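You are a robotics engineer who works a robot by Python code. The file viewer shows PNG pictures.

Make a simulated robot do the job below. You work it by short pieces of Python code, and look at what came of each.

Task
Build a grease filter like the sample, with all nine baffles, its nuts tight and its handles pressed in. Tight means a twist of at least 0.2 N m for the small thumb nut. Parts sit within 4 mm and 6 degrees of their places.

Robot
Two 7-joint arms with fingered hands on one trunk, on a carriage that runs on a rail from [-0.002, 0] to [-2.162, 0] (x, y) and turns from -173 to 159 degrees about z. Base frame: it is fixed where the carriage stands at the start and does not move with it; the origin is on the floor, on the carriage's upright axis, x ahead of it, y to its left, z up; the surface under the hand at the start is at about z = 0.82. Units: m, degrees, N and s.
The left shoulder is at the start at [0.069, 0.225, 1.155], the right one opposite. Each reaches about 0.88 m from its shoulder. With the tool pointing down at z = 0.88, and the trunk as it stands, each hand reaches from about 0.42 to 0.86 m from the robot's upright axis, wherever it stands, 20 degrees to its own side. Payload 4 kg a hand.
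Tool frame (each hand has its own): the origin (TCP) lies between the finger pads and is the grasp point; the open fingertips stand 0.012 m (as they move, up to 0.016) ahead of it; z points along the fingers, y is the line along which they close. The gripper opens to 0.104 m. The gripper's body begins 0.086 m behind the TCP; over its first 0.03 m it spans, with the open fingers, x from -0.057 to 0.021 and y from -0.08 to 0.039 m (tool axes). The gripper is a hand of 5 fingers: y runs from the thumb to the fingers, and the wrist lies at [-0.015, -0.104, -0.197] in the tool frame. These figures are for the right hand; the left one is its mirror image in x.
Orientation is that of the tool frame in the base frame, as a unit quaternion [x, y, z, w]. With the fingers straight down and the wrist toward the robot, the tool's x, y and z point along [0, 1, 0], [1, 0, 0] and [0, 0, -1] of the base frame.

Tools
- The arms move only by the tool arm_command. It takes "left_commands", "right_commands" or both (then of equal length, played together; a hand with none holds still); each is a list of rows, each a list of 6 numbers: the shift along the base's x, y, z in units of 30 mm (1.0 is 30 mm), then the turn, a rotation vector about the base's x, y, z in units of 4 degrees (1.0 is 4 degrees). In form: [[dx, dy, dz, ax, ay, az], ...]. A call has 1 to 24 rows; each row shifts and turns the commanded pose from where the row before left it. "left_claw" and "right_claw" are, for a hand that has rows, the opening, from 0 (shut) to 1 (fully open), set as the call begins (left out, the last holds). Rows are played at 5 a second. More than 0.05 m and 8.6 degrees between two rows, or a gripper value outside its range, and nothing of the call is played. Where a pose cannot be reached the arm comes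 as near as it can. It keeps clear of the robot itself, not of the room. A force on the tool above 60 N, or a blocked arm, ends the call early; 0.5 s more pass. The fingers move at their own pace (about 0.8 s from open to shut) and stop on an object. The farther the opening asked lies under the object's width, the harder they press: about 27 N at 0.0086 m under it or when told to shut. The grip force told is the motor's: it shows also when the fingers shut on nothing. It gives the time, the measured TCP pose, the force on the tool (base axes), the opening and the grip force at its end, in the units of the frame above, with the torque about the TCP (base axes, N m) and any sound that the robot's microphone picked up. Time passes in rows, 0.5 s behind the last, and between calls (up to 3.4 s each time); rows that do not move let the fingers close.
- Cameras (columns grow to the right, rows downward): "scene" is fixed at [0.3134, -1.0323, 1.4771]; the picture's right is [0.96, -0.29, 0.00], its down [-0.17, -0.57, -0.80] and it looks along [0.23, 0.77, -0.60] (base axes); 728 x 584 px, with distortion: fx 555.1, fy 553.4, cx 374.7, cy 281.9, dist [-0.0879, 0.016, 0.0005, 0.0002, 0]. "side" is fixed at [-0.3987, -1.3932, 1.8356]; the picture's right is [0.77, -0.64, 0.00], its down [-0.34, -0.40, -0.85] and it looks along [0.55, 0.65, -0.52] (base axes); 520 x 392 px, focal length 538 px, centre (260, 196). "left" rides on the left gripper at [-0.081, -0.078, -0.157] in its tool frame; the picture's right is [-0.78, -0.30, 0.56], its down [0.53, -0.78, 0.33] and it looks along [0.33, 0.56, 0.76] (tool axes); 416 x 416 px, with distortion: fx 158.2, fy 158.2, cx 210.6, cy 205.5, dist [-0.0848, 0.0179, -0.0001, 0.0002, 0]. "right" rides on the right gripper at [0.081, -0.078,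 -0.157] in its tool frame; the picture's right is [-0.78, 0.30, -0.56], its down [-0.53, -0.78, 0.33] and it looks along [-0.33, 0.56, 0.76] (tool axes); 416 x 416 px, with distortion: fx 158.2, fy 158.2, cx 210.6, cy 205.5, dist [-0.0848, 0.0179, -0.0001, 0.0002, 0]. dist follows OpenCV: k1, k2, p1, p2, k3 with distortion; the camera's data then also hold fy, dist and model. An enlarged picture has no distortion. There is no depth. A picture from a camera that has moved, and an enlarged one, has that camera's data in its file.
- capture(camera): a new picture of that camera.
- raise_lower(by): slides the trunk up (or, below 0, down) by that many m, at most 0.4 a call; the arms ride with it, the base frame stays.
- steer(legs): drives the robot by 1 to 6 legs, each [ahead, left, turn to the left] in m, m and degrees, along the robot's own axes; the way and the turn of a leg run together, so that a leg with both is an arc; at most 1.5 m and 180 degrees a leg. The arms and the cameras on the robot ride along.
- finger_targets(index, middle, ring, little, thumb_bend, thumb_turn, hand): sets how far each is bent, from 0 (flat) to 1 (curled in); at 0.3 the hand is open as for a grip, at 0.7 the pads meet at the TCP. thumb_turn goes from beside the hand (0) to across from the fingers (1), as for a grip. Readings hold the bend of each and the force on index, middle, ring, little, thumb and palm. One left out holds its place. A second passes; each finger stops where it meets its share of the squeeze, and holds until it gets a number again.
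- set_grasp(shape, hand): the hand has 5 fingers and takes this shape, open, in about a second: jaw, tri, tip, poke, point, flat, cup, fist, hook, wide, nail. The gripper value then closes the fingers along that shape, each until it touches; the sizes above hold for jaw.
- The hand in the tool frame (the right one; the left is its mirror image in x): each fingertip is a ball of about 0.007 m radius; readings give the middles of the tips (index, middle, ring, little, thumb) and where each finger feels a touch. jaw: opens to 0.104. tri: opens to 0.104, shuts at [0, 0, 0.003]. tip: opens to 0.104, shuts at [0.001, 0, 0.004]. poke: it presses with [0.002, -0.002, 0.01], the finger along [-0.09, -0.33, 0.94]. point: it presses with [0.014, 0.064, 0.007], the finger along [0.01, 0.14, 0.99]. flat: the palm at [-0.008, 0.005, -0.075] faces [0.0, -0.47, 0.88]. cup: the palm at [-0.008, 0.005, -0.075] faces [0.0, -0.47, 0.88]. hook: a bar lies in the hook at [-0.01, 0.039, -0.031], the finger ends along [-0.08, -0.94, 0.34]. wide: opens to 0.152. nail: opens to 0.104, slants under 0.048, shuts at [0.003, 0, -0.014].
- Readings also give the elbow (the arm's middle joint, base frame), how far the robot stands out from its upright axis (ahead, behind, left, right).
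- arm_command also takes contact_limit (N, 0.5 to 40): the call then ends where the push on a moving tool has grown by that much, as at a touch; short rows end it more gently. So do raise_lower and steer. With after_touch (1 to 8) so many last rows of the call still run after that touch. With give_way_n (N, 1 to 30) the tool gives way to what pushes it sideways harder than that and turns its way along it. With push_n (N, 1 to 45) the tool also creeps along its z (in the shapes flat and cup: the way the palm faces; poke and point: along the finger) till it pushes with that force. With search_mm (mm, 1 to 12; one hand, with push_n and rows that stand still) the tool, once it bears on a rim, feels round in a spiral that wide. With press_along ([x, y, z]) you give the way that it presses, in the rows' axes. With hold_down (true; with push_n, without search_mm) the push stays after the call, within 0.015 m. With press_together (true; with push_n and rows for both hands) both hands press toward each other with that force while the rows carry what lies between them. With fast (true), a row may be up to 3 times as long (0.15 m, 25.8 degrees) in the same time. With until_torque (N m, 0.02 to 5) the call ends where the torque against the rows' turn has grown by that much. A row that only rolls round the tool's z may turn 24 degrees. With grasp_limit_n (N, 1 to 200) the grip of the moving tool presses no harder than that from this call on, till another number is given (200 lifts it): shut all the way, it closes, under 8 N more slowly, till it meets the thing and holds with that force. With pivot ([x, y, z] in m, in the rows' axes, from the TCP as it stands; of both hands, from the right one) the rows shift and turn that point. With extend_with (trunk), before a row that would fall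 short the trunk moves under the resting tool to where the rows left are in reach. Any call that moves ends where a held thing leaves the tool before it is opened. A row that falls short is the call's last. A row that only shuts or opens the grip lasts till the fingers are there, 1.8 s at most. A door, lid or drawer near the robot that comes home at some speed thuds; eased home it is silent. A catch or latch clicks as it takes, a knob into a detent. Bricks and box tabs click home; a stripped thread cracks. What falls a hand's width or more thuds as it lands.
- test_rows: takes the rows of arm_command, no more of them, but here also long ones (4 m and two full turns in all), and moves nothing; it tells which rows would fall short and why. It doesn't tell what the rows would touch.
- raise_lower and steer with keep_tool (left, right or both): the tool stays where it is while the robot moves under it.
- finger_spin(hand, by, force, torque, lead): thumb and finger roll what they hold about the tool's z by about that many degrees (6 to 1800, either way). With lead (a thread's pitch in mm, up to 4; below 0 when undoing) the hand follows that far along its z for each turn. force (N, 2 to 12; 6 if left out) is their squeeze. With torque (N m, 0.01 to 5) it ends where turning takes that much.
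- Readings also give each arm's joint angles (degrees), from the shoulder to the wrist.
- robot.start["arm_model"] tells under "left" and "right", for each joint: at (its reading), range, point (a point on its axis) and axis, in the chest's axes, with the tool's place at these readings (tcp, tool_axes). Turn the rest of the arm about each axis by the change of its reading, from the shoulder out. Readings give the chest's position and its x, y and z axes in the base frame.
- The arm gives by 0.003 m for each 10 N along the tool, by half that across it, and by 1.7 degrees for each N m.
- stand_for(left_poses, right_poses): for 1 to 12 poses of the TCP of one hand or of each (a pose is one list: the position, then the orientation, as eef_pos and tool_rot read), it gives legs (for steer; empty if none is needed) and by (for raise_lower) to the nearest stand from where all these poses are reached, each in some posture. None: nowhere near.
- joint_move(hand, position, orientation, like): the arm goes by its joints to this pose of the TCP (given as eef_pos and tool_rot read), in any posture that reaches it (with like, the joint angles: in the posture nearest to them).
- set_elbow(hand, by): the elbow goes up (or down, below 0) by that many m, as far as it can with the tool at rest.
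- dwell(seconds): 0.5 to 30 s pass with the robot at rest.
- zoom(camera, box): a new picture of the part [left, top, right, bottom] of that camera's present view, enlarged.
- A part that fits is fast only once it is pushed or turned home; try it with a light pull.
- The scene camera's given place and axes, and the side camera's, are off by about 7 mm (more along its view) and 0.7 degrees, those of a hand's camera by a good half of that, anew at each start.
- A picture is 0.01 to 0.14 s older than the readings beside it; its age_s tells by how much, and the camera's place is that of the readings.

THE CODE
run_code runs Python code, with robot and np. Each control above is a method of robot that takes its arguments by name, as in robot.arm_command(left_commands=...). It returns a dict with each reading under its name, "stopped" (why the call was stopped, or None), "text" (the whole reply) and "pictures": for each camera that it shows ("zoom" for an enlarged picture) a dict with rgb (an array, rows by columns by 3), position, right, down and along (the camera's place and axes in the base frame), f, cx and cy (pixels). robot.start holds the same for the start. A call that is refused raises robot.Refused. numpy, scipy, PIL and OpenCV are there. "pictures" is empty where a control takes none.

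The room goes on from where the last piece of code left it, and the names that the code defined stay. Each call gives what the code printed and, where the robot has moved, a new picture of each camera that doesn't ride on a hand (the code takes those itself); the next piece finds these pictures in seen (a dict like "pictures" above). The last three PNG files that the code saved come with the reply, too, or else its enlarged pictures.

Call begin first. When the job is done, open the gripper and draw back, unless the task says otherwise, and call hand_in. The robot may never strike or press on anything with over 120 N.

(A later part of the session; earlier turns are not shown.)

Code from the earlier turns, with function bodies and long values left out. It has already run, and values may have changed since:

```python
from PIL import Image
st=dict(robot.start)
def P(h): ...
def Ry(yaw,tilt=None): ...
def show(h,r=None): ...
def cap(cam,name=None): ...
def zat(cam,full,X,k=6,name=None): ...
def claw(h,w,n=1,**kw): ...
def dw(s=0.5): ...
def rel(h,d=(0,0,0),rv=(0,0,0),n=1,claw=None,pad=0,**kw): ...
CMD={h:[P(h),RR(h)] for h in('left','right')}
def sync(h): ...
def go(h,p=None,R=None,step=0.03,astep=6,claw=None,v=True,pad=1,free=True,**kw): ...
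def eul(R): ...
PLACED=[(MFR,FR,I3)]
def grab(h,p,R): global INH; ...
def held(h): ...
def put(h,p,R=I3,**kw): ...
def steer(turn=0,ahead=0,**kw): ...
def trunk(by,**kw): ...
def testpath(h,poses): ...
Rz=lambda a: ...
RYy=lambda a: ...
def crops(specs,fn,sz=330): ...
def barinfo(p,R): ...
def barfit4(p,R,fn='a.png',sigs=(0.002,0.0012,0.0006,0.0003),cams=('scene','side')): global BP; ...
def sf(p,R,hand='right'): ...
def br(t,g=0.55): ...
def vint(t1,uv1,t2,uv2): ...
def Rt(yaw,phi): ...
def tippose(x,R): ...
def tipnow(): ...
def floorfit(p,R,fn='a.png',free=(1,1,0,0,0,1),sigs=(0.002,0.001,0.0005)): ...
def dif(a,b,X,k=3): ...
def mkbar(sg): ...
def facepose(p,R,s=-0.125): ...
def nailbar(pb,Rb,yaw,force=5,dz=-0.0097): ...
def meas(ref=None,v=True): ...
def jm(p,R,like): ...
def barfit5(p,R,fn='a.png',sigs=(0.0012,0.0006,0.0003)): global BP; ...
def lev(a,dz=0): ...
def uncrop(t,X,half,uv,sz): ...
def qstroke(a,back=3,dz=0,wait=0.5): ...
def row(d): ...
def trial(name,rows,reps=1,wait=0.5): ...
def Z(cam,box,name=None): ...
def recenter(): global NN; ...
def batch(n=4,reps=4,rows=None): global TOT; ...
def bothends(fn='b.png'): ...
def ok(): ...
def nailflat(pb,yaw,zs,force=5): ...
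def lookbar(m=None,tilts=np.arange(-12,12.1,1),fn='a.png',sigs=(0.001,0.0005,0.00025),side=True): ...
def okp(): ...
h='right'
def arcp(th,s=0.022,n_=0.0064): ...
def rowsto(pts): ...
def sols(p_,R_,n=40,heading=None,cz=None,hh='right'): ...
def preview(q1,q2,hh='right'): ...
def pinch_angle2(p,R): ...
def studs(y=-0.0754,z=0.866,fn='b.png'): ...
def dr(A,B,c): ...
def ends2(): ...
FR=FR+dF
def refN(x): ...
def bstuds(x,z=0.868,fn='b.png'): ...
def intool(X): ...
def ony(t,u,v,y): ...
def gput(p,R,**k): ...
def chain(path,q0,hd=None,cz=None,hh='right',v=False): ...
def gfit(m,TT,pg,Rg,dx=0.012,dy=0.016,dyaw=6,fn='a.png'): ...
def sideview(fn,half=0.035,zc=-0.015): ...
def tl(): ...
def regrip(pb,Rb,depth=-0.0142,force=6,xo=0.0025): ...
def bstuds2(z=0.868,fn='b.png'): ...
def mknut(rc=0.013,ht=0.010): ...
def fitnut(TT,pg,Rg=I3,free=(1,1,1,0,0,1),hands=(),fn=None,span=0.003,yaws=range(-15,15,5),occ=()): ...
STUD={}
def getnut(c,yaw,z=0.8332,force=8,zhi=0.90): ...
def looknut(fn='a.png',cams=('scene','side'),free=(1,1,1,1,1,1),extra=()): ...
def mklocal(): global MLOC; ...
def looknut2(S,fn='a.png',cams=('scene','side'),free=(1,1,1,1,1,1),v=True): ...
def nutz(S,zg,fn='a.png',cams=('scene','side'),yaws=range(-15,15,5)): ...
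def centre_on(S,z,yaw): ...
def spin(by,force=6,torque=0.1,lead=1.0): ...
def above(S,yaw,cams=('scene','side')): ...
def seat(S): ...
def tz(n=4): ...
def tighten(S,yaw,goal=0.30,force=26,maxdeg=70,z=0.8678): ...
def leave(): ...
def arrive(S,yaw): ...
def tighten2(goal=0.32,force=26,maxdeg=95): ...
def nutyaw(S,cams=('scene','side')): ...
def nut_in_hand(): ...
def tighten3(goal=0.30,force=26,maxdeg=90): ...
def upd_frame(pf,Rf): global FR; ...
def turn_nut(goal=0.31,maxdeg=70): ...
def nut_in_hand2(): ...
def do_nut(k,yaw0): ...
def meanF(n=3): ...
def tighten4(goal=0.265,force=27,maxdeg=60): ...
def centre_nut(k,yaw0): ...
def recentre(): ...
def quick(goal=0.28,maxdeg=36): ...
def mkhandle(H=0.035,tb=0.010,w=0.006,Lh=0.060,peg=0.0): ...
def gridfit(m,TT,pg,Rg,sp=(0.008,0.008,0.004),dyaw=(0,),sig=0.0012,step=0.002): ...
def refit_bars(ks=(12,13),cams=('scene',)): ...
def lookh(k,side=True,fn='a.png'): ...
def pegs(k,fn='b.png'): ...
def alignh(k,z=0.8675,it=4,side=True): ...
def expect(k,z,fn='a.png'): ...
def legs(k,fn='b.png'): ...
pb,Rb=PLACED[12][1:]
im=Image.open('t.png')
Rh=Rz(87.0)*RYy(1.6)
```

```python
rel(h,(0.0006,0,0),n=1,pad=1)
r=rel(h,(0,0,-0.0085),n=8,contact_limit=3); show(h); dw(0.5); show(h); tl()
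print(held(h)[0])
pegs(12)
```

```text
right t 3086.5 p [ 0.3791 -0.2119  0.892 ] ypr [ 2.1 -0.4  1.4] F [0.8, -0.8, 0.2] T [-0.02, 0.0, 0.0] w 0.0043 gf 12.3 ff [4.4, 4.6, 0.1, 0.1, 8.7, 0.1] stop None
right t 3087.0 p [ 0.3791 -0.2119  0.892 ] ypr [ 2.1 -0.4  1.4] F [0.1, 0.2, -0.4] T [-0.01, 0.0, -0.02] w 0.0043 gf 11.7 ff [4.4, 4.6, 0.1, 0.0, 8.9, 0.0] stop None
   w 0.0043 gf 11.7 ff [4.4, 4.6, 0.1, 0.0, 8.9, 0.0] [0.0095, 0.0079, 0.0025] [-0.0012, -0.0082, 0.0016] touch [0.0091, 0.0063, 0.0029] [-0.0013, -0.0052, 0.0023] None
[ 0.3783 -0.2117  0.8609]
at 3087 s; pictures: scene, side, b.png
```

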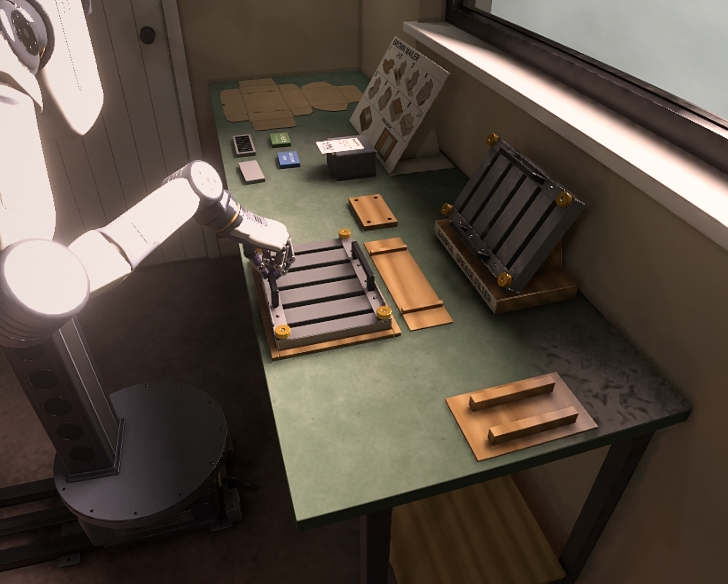

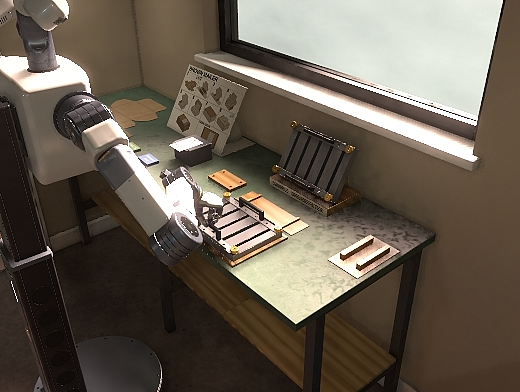

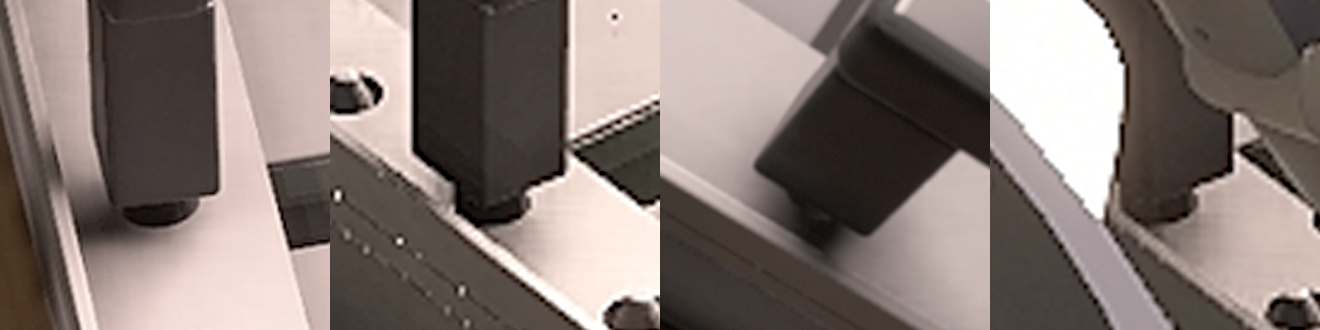

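```python
X=P(h)
crops([('scene',X,0.035),('side',X,0.035),('right',X,0.035)],'a.png',sz=450)
print(st['text'] if 'text' in st else '')
INH_b=INH
lookh(12,fn='t.png')
im=Image.open('t.png'); im.resize((im.size[0]*2,im.size[1]*2),Image.BICUBIC).save('b.png')
print(INH[0],eul(INH[1]))
```

```text
time: 3087.0
left_eef_pos: [0.246, 0.6322, 1.2884]
left_tool_rot: [0.155, 0.988, 0.002, -0.001]
left_wrist_force: [-0.5, -0.6, 0.1]
left_mean force: [0.03, -0.48, -0.15]
left_wrist_torque: [-0.01, 0.02, -0.01]
left_gripper_width: 0.0538
left_finger_force: 0.1
left_shape: tri
left_bend: [0.49, 0.49, 0.95, 0.96, 0.49, 1.0]
left_finger forces: [0.0, 0.0, 0.0, 0.0, 0.0, 0.0]
left_fingertips: [[-0.0086, 0.0335, 0.0044], [0.0095, 0.034, 0.004], [0.0244, -0.0065, -0.0545], [0.0357, -0.0075, -0.0617], [0.0004, -0.0354, 0.0025]]
left_joint angles: [82.3, 126.9, -55.6, 117.7, 73.1, -97.0, 61.7]
left_elbow: [-0.0914, 0.5132, 1.3591]
right_eef_pos: [0.3791, -0.2119, 0.892]
right_tool_rot: [0.694, 0.72, 0.011, -0.006]
right_wrist_force: [0.1, 0.2, -0.4]
right_mean force: [0.14, -0.56, -0.4]
right_wrist_torque: [-0.01, 0.0, -0.02]
right_gripper_width: 0.0043
right_finger_force: 11.7
right_shape: tri
right_bend: [0.7, 0.7, 1.0, 1.0, 0.68, 1.0]
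right_finger forces: [4.4, 4.6, 0.1, 0.0, 8.9, 0.0]
right_fingertips: [[0.0095, 0.0079, 0.0025], [-0.0094, 0.0072, 0.0033], [-0.0248, -0.0043, -0.0661], [-0.0358, -0.0053, -0.0702], [-0.0012, -0.0082, 0.0016]]
right_touch: [[0.0091, 0.0063, 0.0029], [-0.0088, 0.0049, 0.0026], -, -, [-0.0013, -0.0052, 0.0023]]
right_joint angles: [11.9, 55.2, -54.0, 129.4, 7.1, -66.9, 64.8]
right_elbow: [0.0992, -0.5025, 1.1205]
trunk travel left (down, up): [-0.816, 0.124]
robot x, y, heading: [-0.0028, -0.0035, -2.8]
stands out: [0.441, 2.384, 0.714, 0.569]
chest position: [-0.0015, 0.0004, 1.3216]
chest axes: [[0.9988, -0.0498, 0.0], [0.0498, 0.9988, 0.0001], [0.0, -0.0001, 1.0]]
hand cam sees bar off [ 0.74 -0.46  0.  ] [0.  0.  0.2] 0.78
  peg -1 [-1.3 -0.  -4.8]
  peg 1 [-0.1 -0.  -4.7]
handle [ 0.3781 -0.2116  0.8601] [ 3.8  -0.07 89.03] 1.09
[-0.0009 -0.0012  0.0326] [-176.05   -1.49    3.31]
at 3087 s; pictures: c.png, t.png, b.png
```

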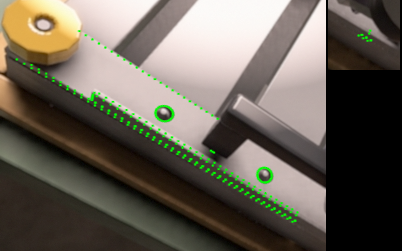

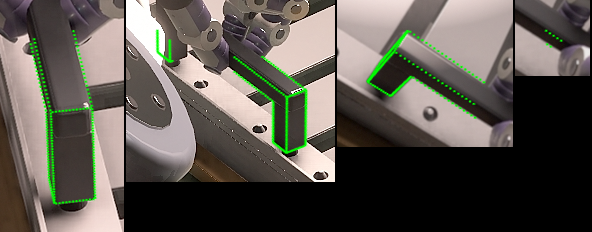

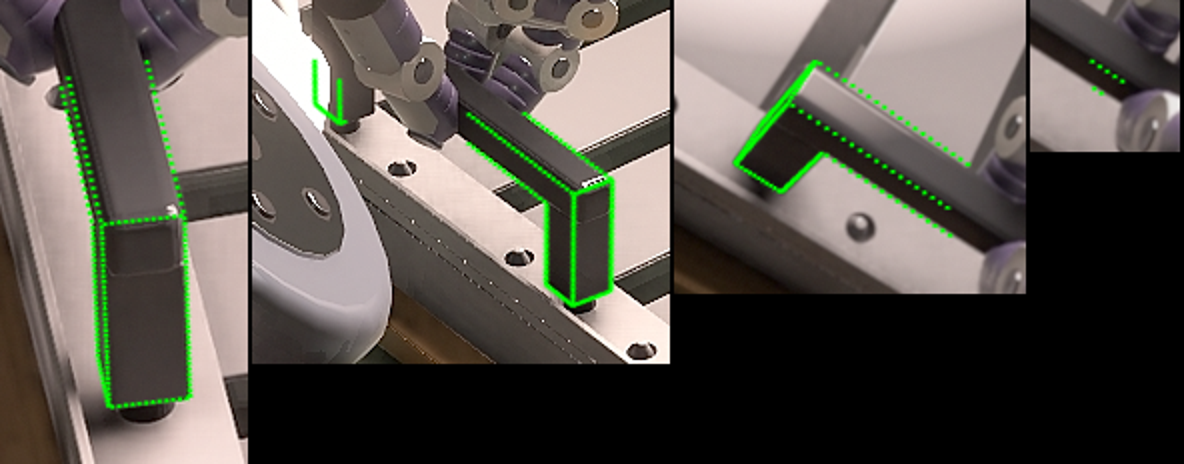

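View a.png

```text
The path a.png is not an absolute path, it should start with `/`. Maybe you meant /a.png?
```

```python
X=P(h)
crops([('scene',X,0.03),('side',X,0.03),('right',X,0.03)],'a.png',sz=450)
```

```text
at 3087 s; pictures: a.png
```

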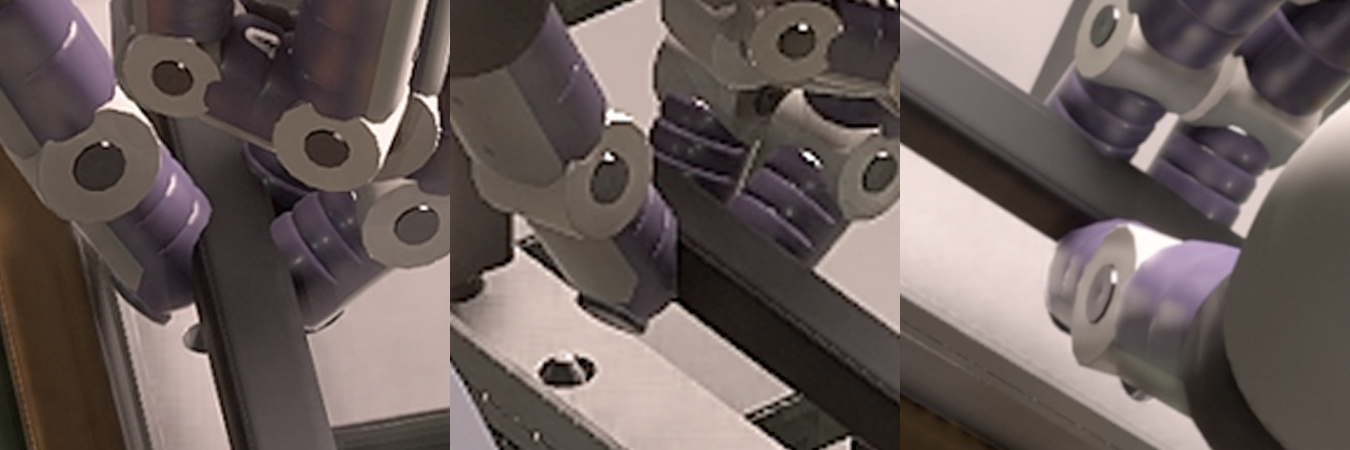

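```python
claw(h,0.0,n=2,grasp_limit_n=22); tl(); show(h)
r=rel(h,(0,0,-0.009),n=9,contact_limit=12); show(h); tl(); print([l for l in r['text'].split('\n') if 'heard' in l or 'sound' in l], r['stopped'])
dw(0.5); show(h)
legs(12)
```

```text
w 0.0037 gf 22.1 ff [9.2, 9.8, 0.0, 0.1, 18.7, 0.0] [0.0077, 0.0057, 0.0032] [-0.0009, -0.0064, 0.002] touch [0.0079, 0.006, 0.0035] [-0.0017, -0.0061, 0.0022] None
right t 3087.7 p [ 0.3792 -0.2119  0.8921] ypr [ 1.9 -0.4  1.4] F [0.1, 1.1, -0.4] T [0.03, -0.02, -0.02] w 0.0037 gf 22.1 ff [9.2, 9.8, 0.0, 0.1, 18.7, 0.0] stop None
right t 3089.8 p [ 0.3786 -0.2109  0.8861] ypr [ 2.3 -0.6  1.6] F [-3.3, -2.9, 8.3] T [-0.01, -0.02, -0.03] w 0.0036 gf 22.1 ff [8.7, 10.7, 0.0, 0.0, 22.5, 0.1] stop None
   w 0.0036 gf 22.1 ff [8.7, 10.7, 0.0, 0.0, 22.5, 0.1] [0.0077, 0.0057, 0.0032] [-0.0013, -0.0081, 0.0014] touch [0.0076, 0.0054, 0.0033] [-0.0017, -0.0074, 0.0022] None
['heard: snap'] None
right t 3090.3 p [ 0.3791 -0.2122  0.8869] ypr [ 2.  -0.5  1.6] F [-3.0, -3.5, 8.4] T [0.0, 0.01, -0.05] w 0.0032 gf 22.1 ff [8.5, 11.7, 0.0, 0.0, 23.1, 0.0] stop None
at 3090 s; pictures: scene, side, b.png
```

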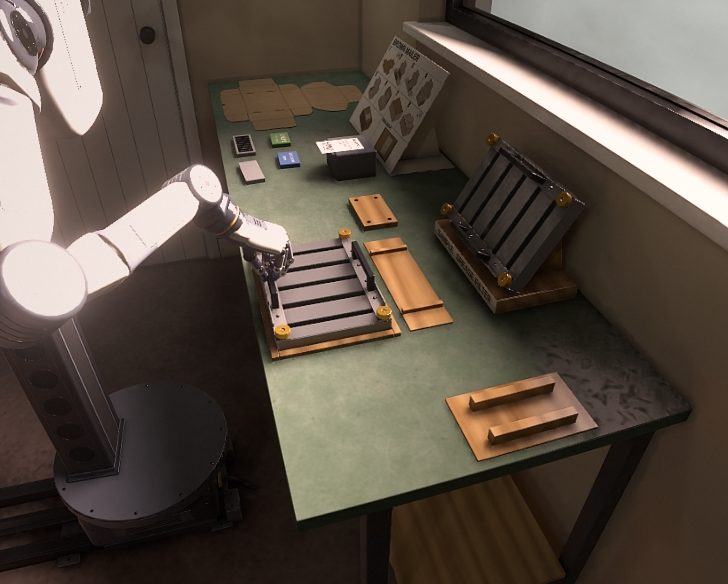

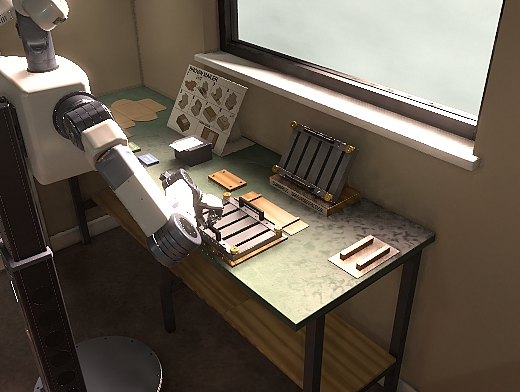

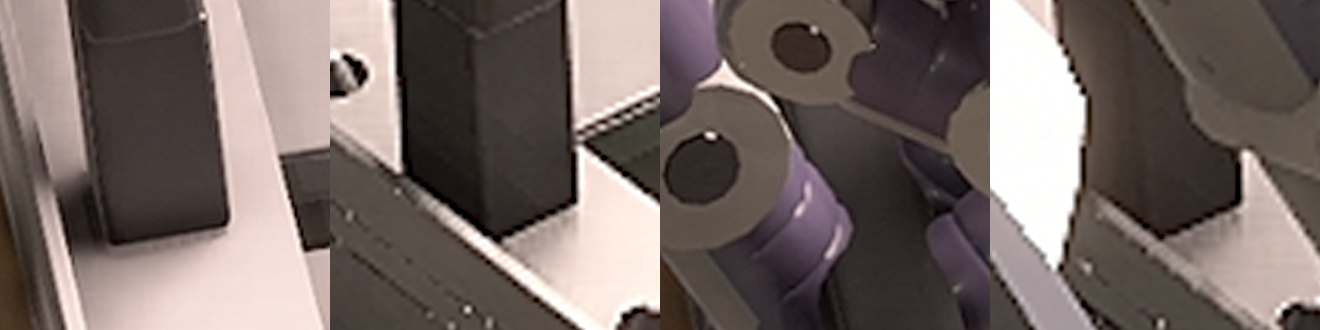

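```python
rel(h,(0,0,0.003),n=3,pad=2); show(h)
r=rel(h,(0,0,0.0018),n=3,contact_limit=4); dw(0.5); show(h); print(st['right_mean force'])
legs(12,'a.png')
rel(h,(0,0,-0.0015),n=2,pad=1); show(h)
claw(h,0.034,n=3); tl(); show(h)
sync(h)
go(h,P(h)+[0,0,0.035],None,step=0.008,contact_limit=4)
legs(12,'b.png')
```

```text
right t 3091.4 p [ 0.379  -0.2123  0.8873] ypr [ 2.  -0.5  1.3] F [-2.6, -4.4, 4.0] T [-0.01, 0.01, -0.08] w 0.0026 gf 22.0 ff [7.4, 11.2, 0.1, 0.1, 21.6, 0.0] stop None
right t 3093.0 p [ 0.3778 -0.2104  0.888 ] ypr [ 2.1 -0.3  1.5] F [-2.8, 1.0, -2.1] T [0.03, -0.06, 0.0] w 0.0033 gf 21.7 ff [8.1, 9.2, 0.1, 0.0, 19.8, 0.0] stop None
[-2.66, 0.42, -1.96]
right t 3093.6 p [ 0.3778 -0.2104  0.8877] ypr [ 2.1 -0.5  1.5] F [-3.4, 1.6, 1.3] T [-0.03, -0.03, -0.01] w 0.0033 gf 22.4 ff [8.3, 9.4, 0.0, 0.1, 20.3, 0.0] stop None
   w 0.0332 gf 0.0 ff [0.0, 0.1, 0.0, 0.0, 0.0, 0.1] [0.009, 0.0236, 0.004] [-0.0002, -0.0251, 0.0036] touch [0.0076, 0.006, 0.0029] [-0.0021, -0.0066, 0.0027] None
right t 3095.2 p [ 0.3794 -0.2109  0.887 ] ypr [ 2.1 -0.4  1.5] F [0.2, 0.7, 0.3] T [-0.02, 0.01, -0.03] w 0.0332 gf 0.0 ff [0.0, 0.1, 0.0, 0.0, 0.0, 0.1] stop None
right t 3097.0 p [ 0.3806 -0.2114  0.9212] ypr [ 2.1 -0.5  1.5] F [0.6, 0.3, 0.2] T [0.01, -0.02, 0.0] w 0.0332 gf 0.0 ff [0.0, 0.0, 0.0, 0.0, 0.0, 0.1] stop None
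at 3097 s; pictures: scene, side, a.png, b.png
```

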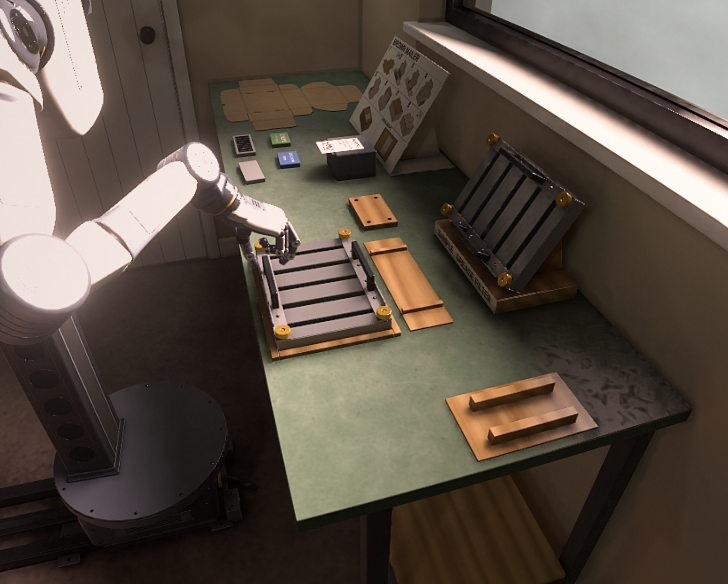

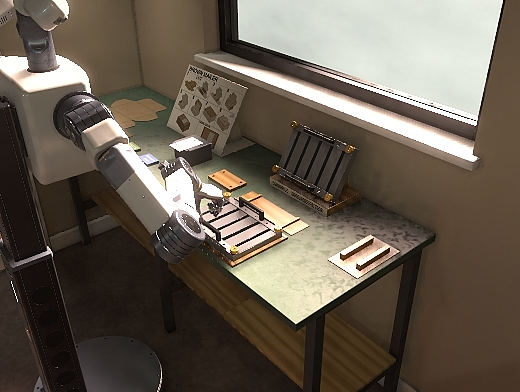

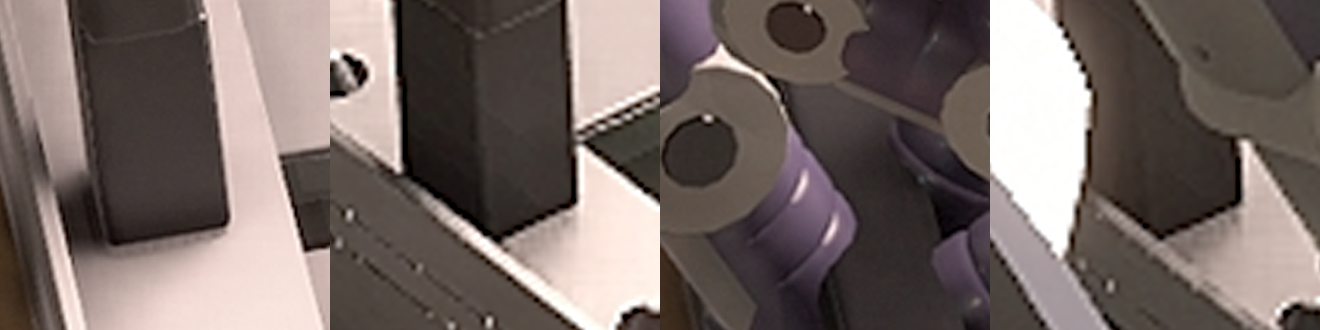

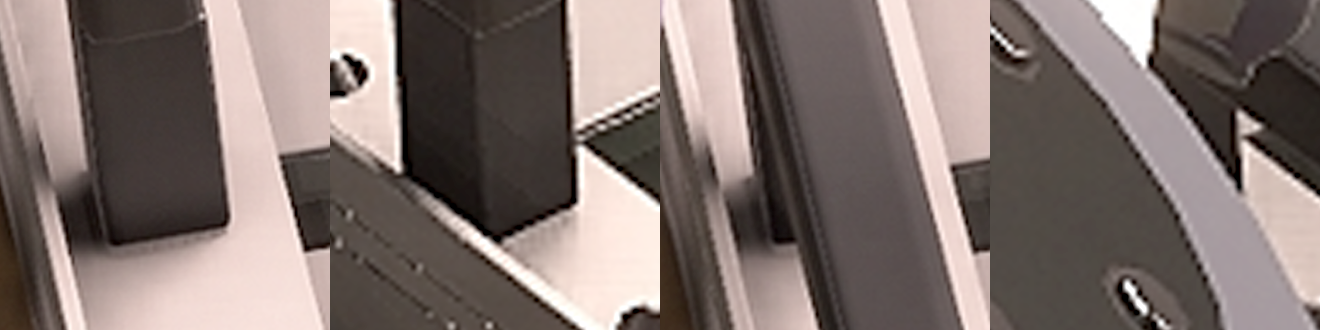

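```python
sync(h)
go(h,np.array([0.42,-0.19,0.96]),Ry(0),step=0.02)
go(h,np.array([0.52,-0.10,0.985]),Ry(0),step=0.03); print(st['right_joint angles'],st['right_elbow'])
legs(12,'a.png'); legs(13,'b.png')
f2=cap('scene'); z1=zat('scene',f2,np.array([FR[0],FR[1],0.86]),4,'c.png')
```

```text
right t 3098.0 p [ 0.419  -0.189   0.9599] ypr [-0.   0.6  0.1] F [-0.6, -0.5, 0.6] T [-0.04, -0.02, 0.01] w 0.0332 gf 0.0 ff [0.1, 0.1, 0.0, 0.1, 0.1, 0.0] stop None
right t 3099.7 p [ 0.5188 -0.0986  0.9869] ypr [ 0.1  0.  -0. ] F [-0.6, 0.0, 0.5] T [0.04, 0.0, -0.02] w 0.0332 gf 0.1 ff [0.0, 0.0, 0.0, 0.0, 0.1, 0.0] stop None
[38.7, 26.1, -54.5, 112.5, 17.3, -90.3, 55.3] [0.2536, -0.3729, 1.0866]
at 3100 s; pictures: scene, side, a.png, b.png, c.png
```

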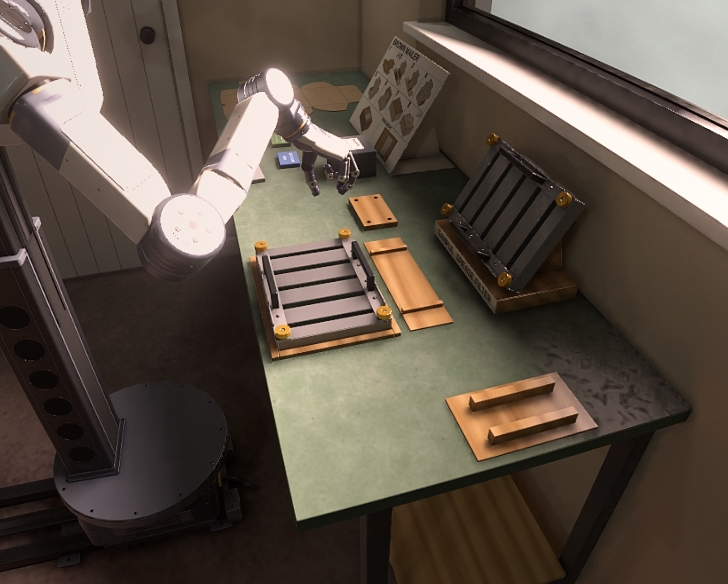

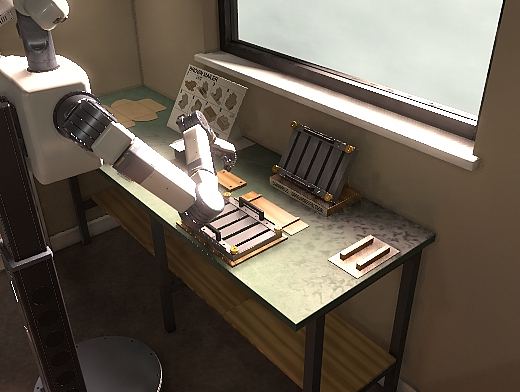

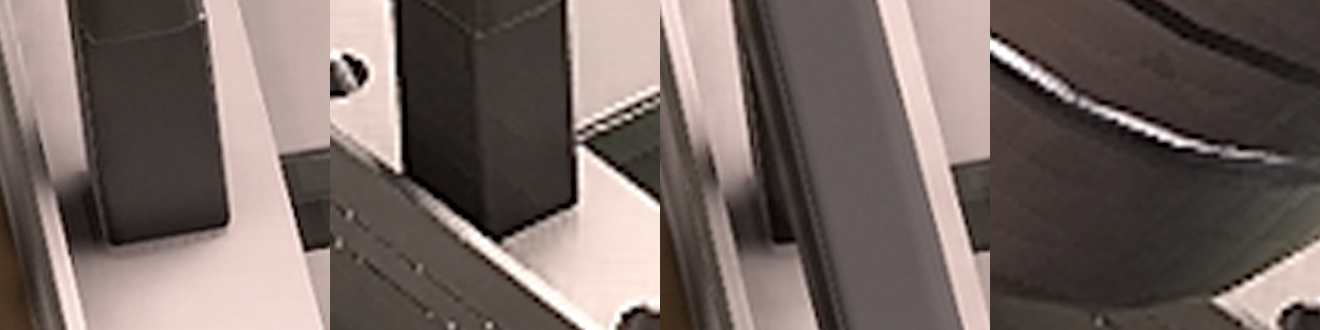

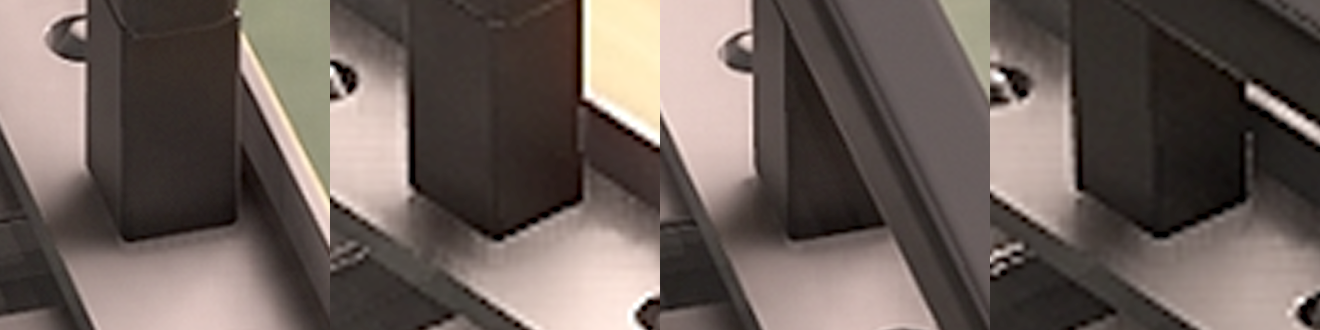

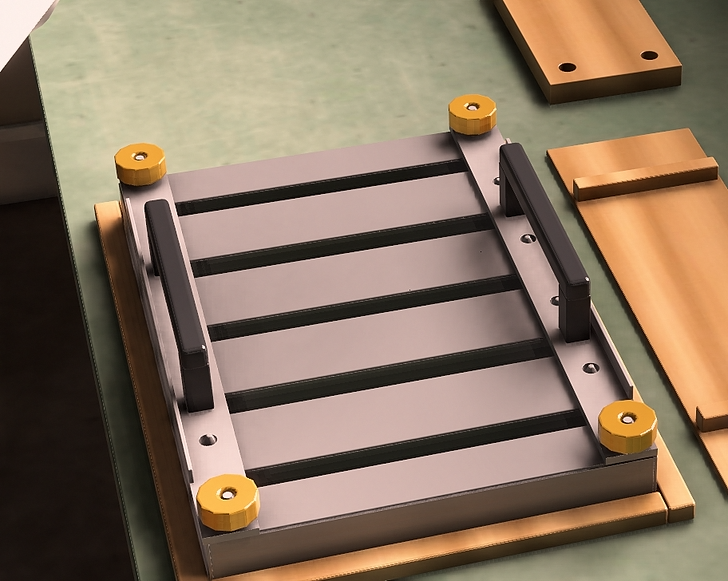

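```python
crops([('scene',np.array([STUD[j][0],STUD[j][1],0.861]),0.022) for j in STUD],'a.png')
f2=cap('scene'); zs=zat('scene',f2,np.array([0.83,-0.21,0.96]),3.2); zb=zat('scene',f2,np.array([FR[0],FR[1],0.86]),3.6)
Image.fromarray(np.hstack([(255*(zs['rgb']/255.)**0.7).astype(np.uint8)[:580],zb['rgb'][:580]])).save('b.png')
s0=robot.start['pictures']['scene']['rgb']
Image.fromarray(np.hstack([s0,robot.capture(camera='scene')['pictures']['scene']['rgb']])).save('c.png')
```

```text
at 3100 s; pictures: a.png, b.png, c.png
```

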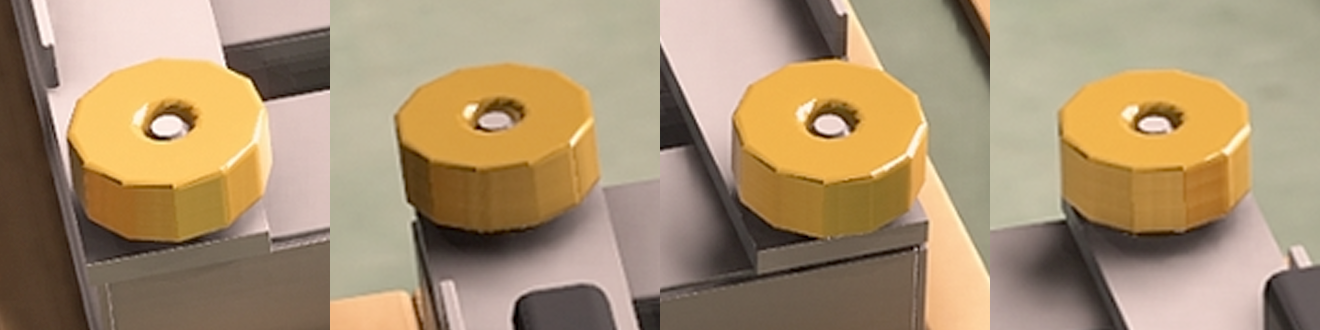

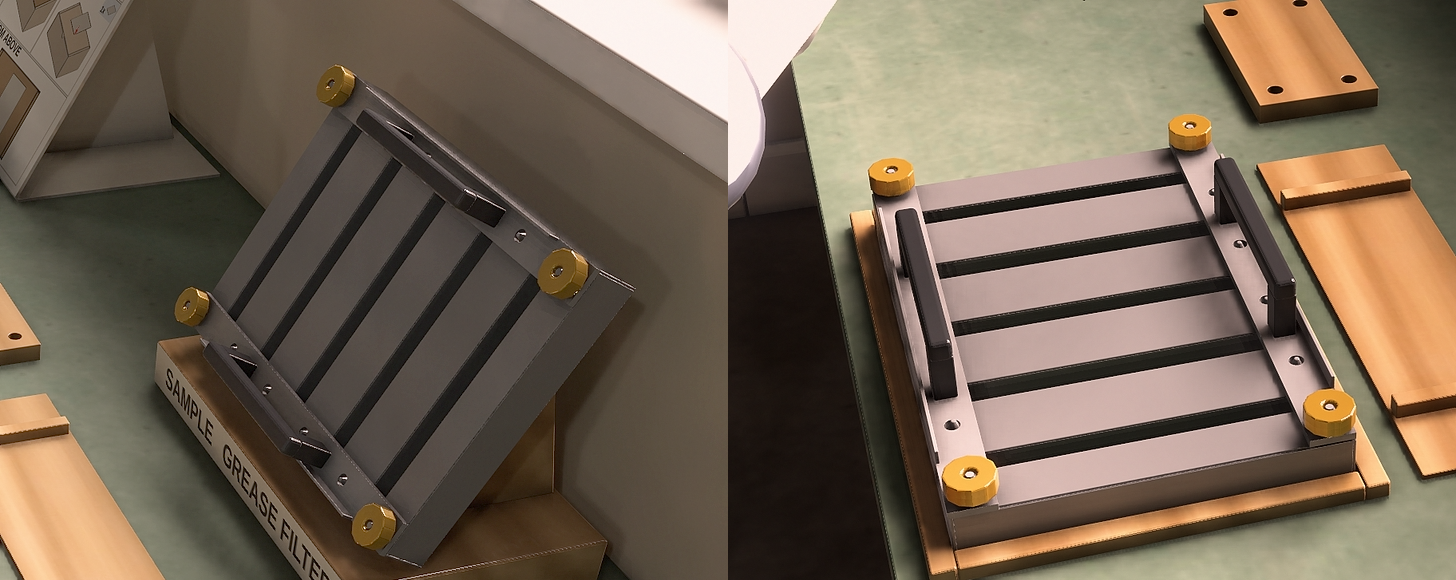

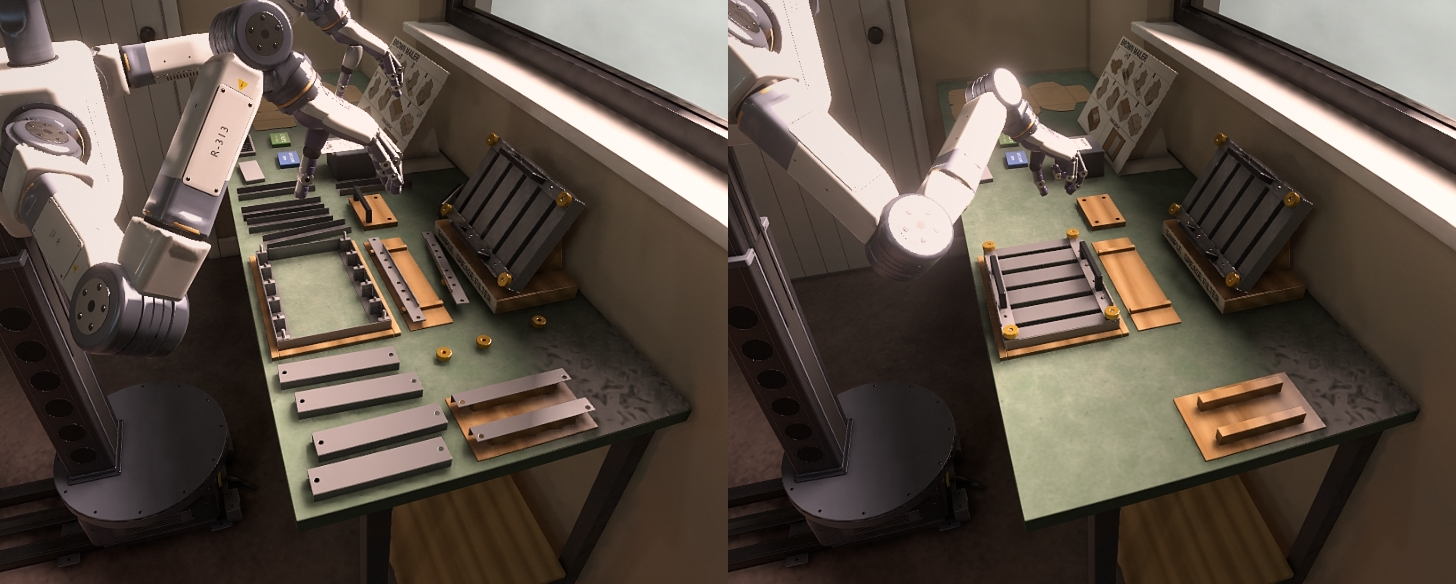

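```python
trunk(0.09)
claw(h,0.104,n=3,grasp_limit_n=200)
claw('left',0.104,n=3)
go(h,np.array([0.47,-0.05,1.09]),Ry(0),step=0.02)
steer(25)
dw(2); show(h); show('left')
legs(12,'a.png')
f3=cap('side'); zat('side',f3,np.array([FR[0],FR[1],0.86]),4,'b.png')
f2=cap('scene'); zat('scene',f2,np.array([FR[0],FR[1],0.86]),4,'c.png'); pass
```

```text
[-0.0016, 0.0001, 1.4115] None
[]
right t 3105.3 p [ 0.4711 -0.0515  1.0922] ypr [ 0.1 -0.1 -0.1] F [0.8, 0.0, 0.2] T [0.01, -0.04, -0.03] w 0.1039 gf 0.2 ff [0.1, 0.0, 0.1, 0.1, 0.1, 0.0] stop None
[-0.0034, -0.0001, 21.6] None
[]
right t 3109.4 p [0.4503 0.1487 1.0899] ypr [24.3  0.2 -0. ] F [-0.3, -0.4, 0.0] T [0.0, -0.01, -0.03] w 0.1039 gf 0.1 ff [0.0, 0.0, 0.1, 0.1, 0.1, 0.0] stop None
left t 3109.4 p [-0.0372  0.6785  1.3776] ypr [96.5  0.1  0.2] F [-0.4, 0.3, 0.6] T [-0.03, -0.01, 0.0] w 0.1031 gf 0.1 ff [0.1, 0.0, 0.1, 0.0, 0.0, 0.1] stop None
at 3109 s; pictures: scene, side, a.png, b.png, c.png
```

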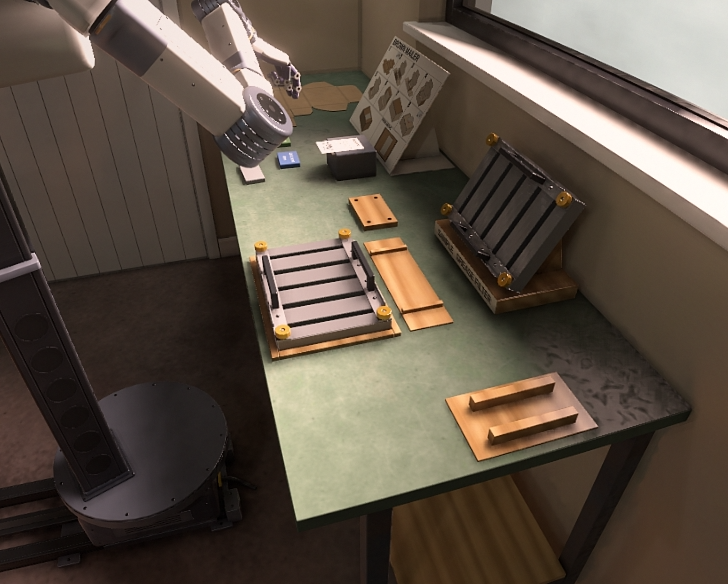

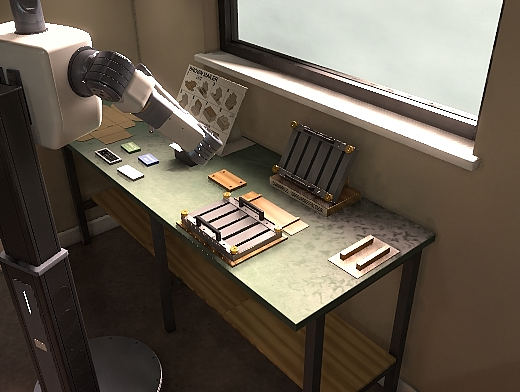

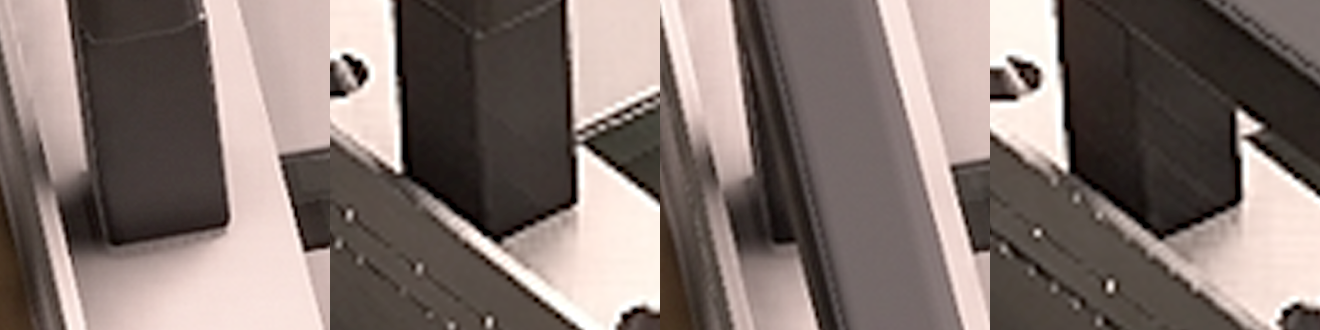

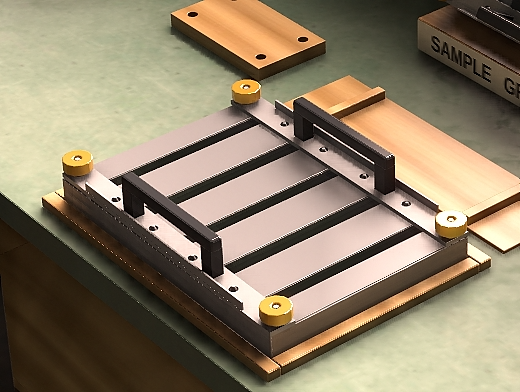

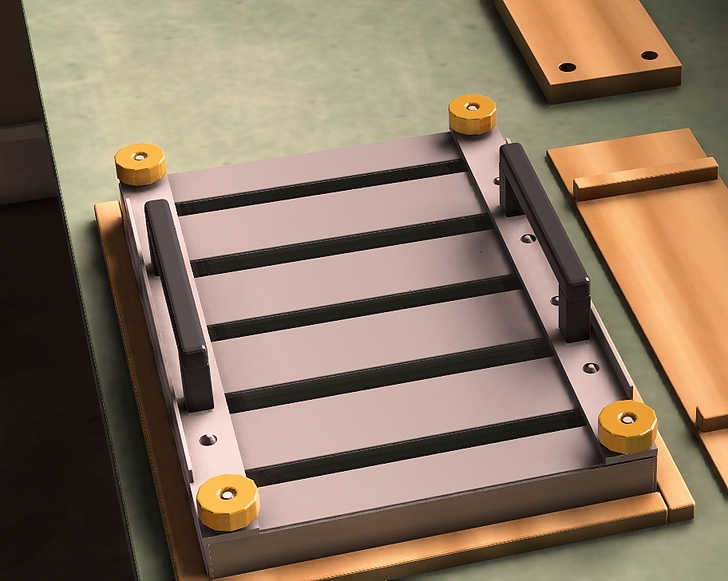

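Request:
hand_in()

```text
Handed in.
```

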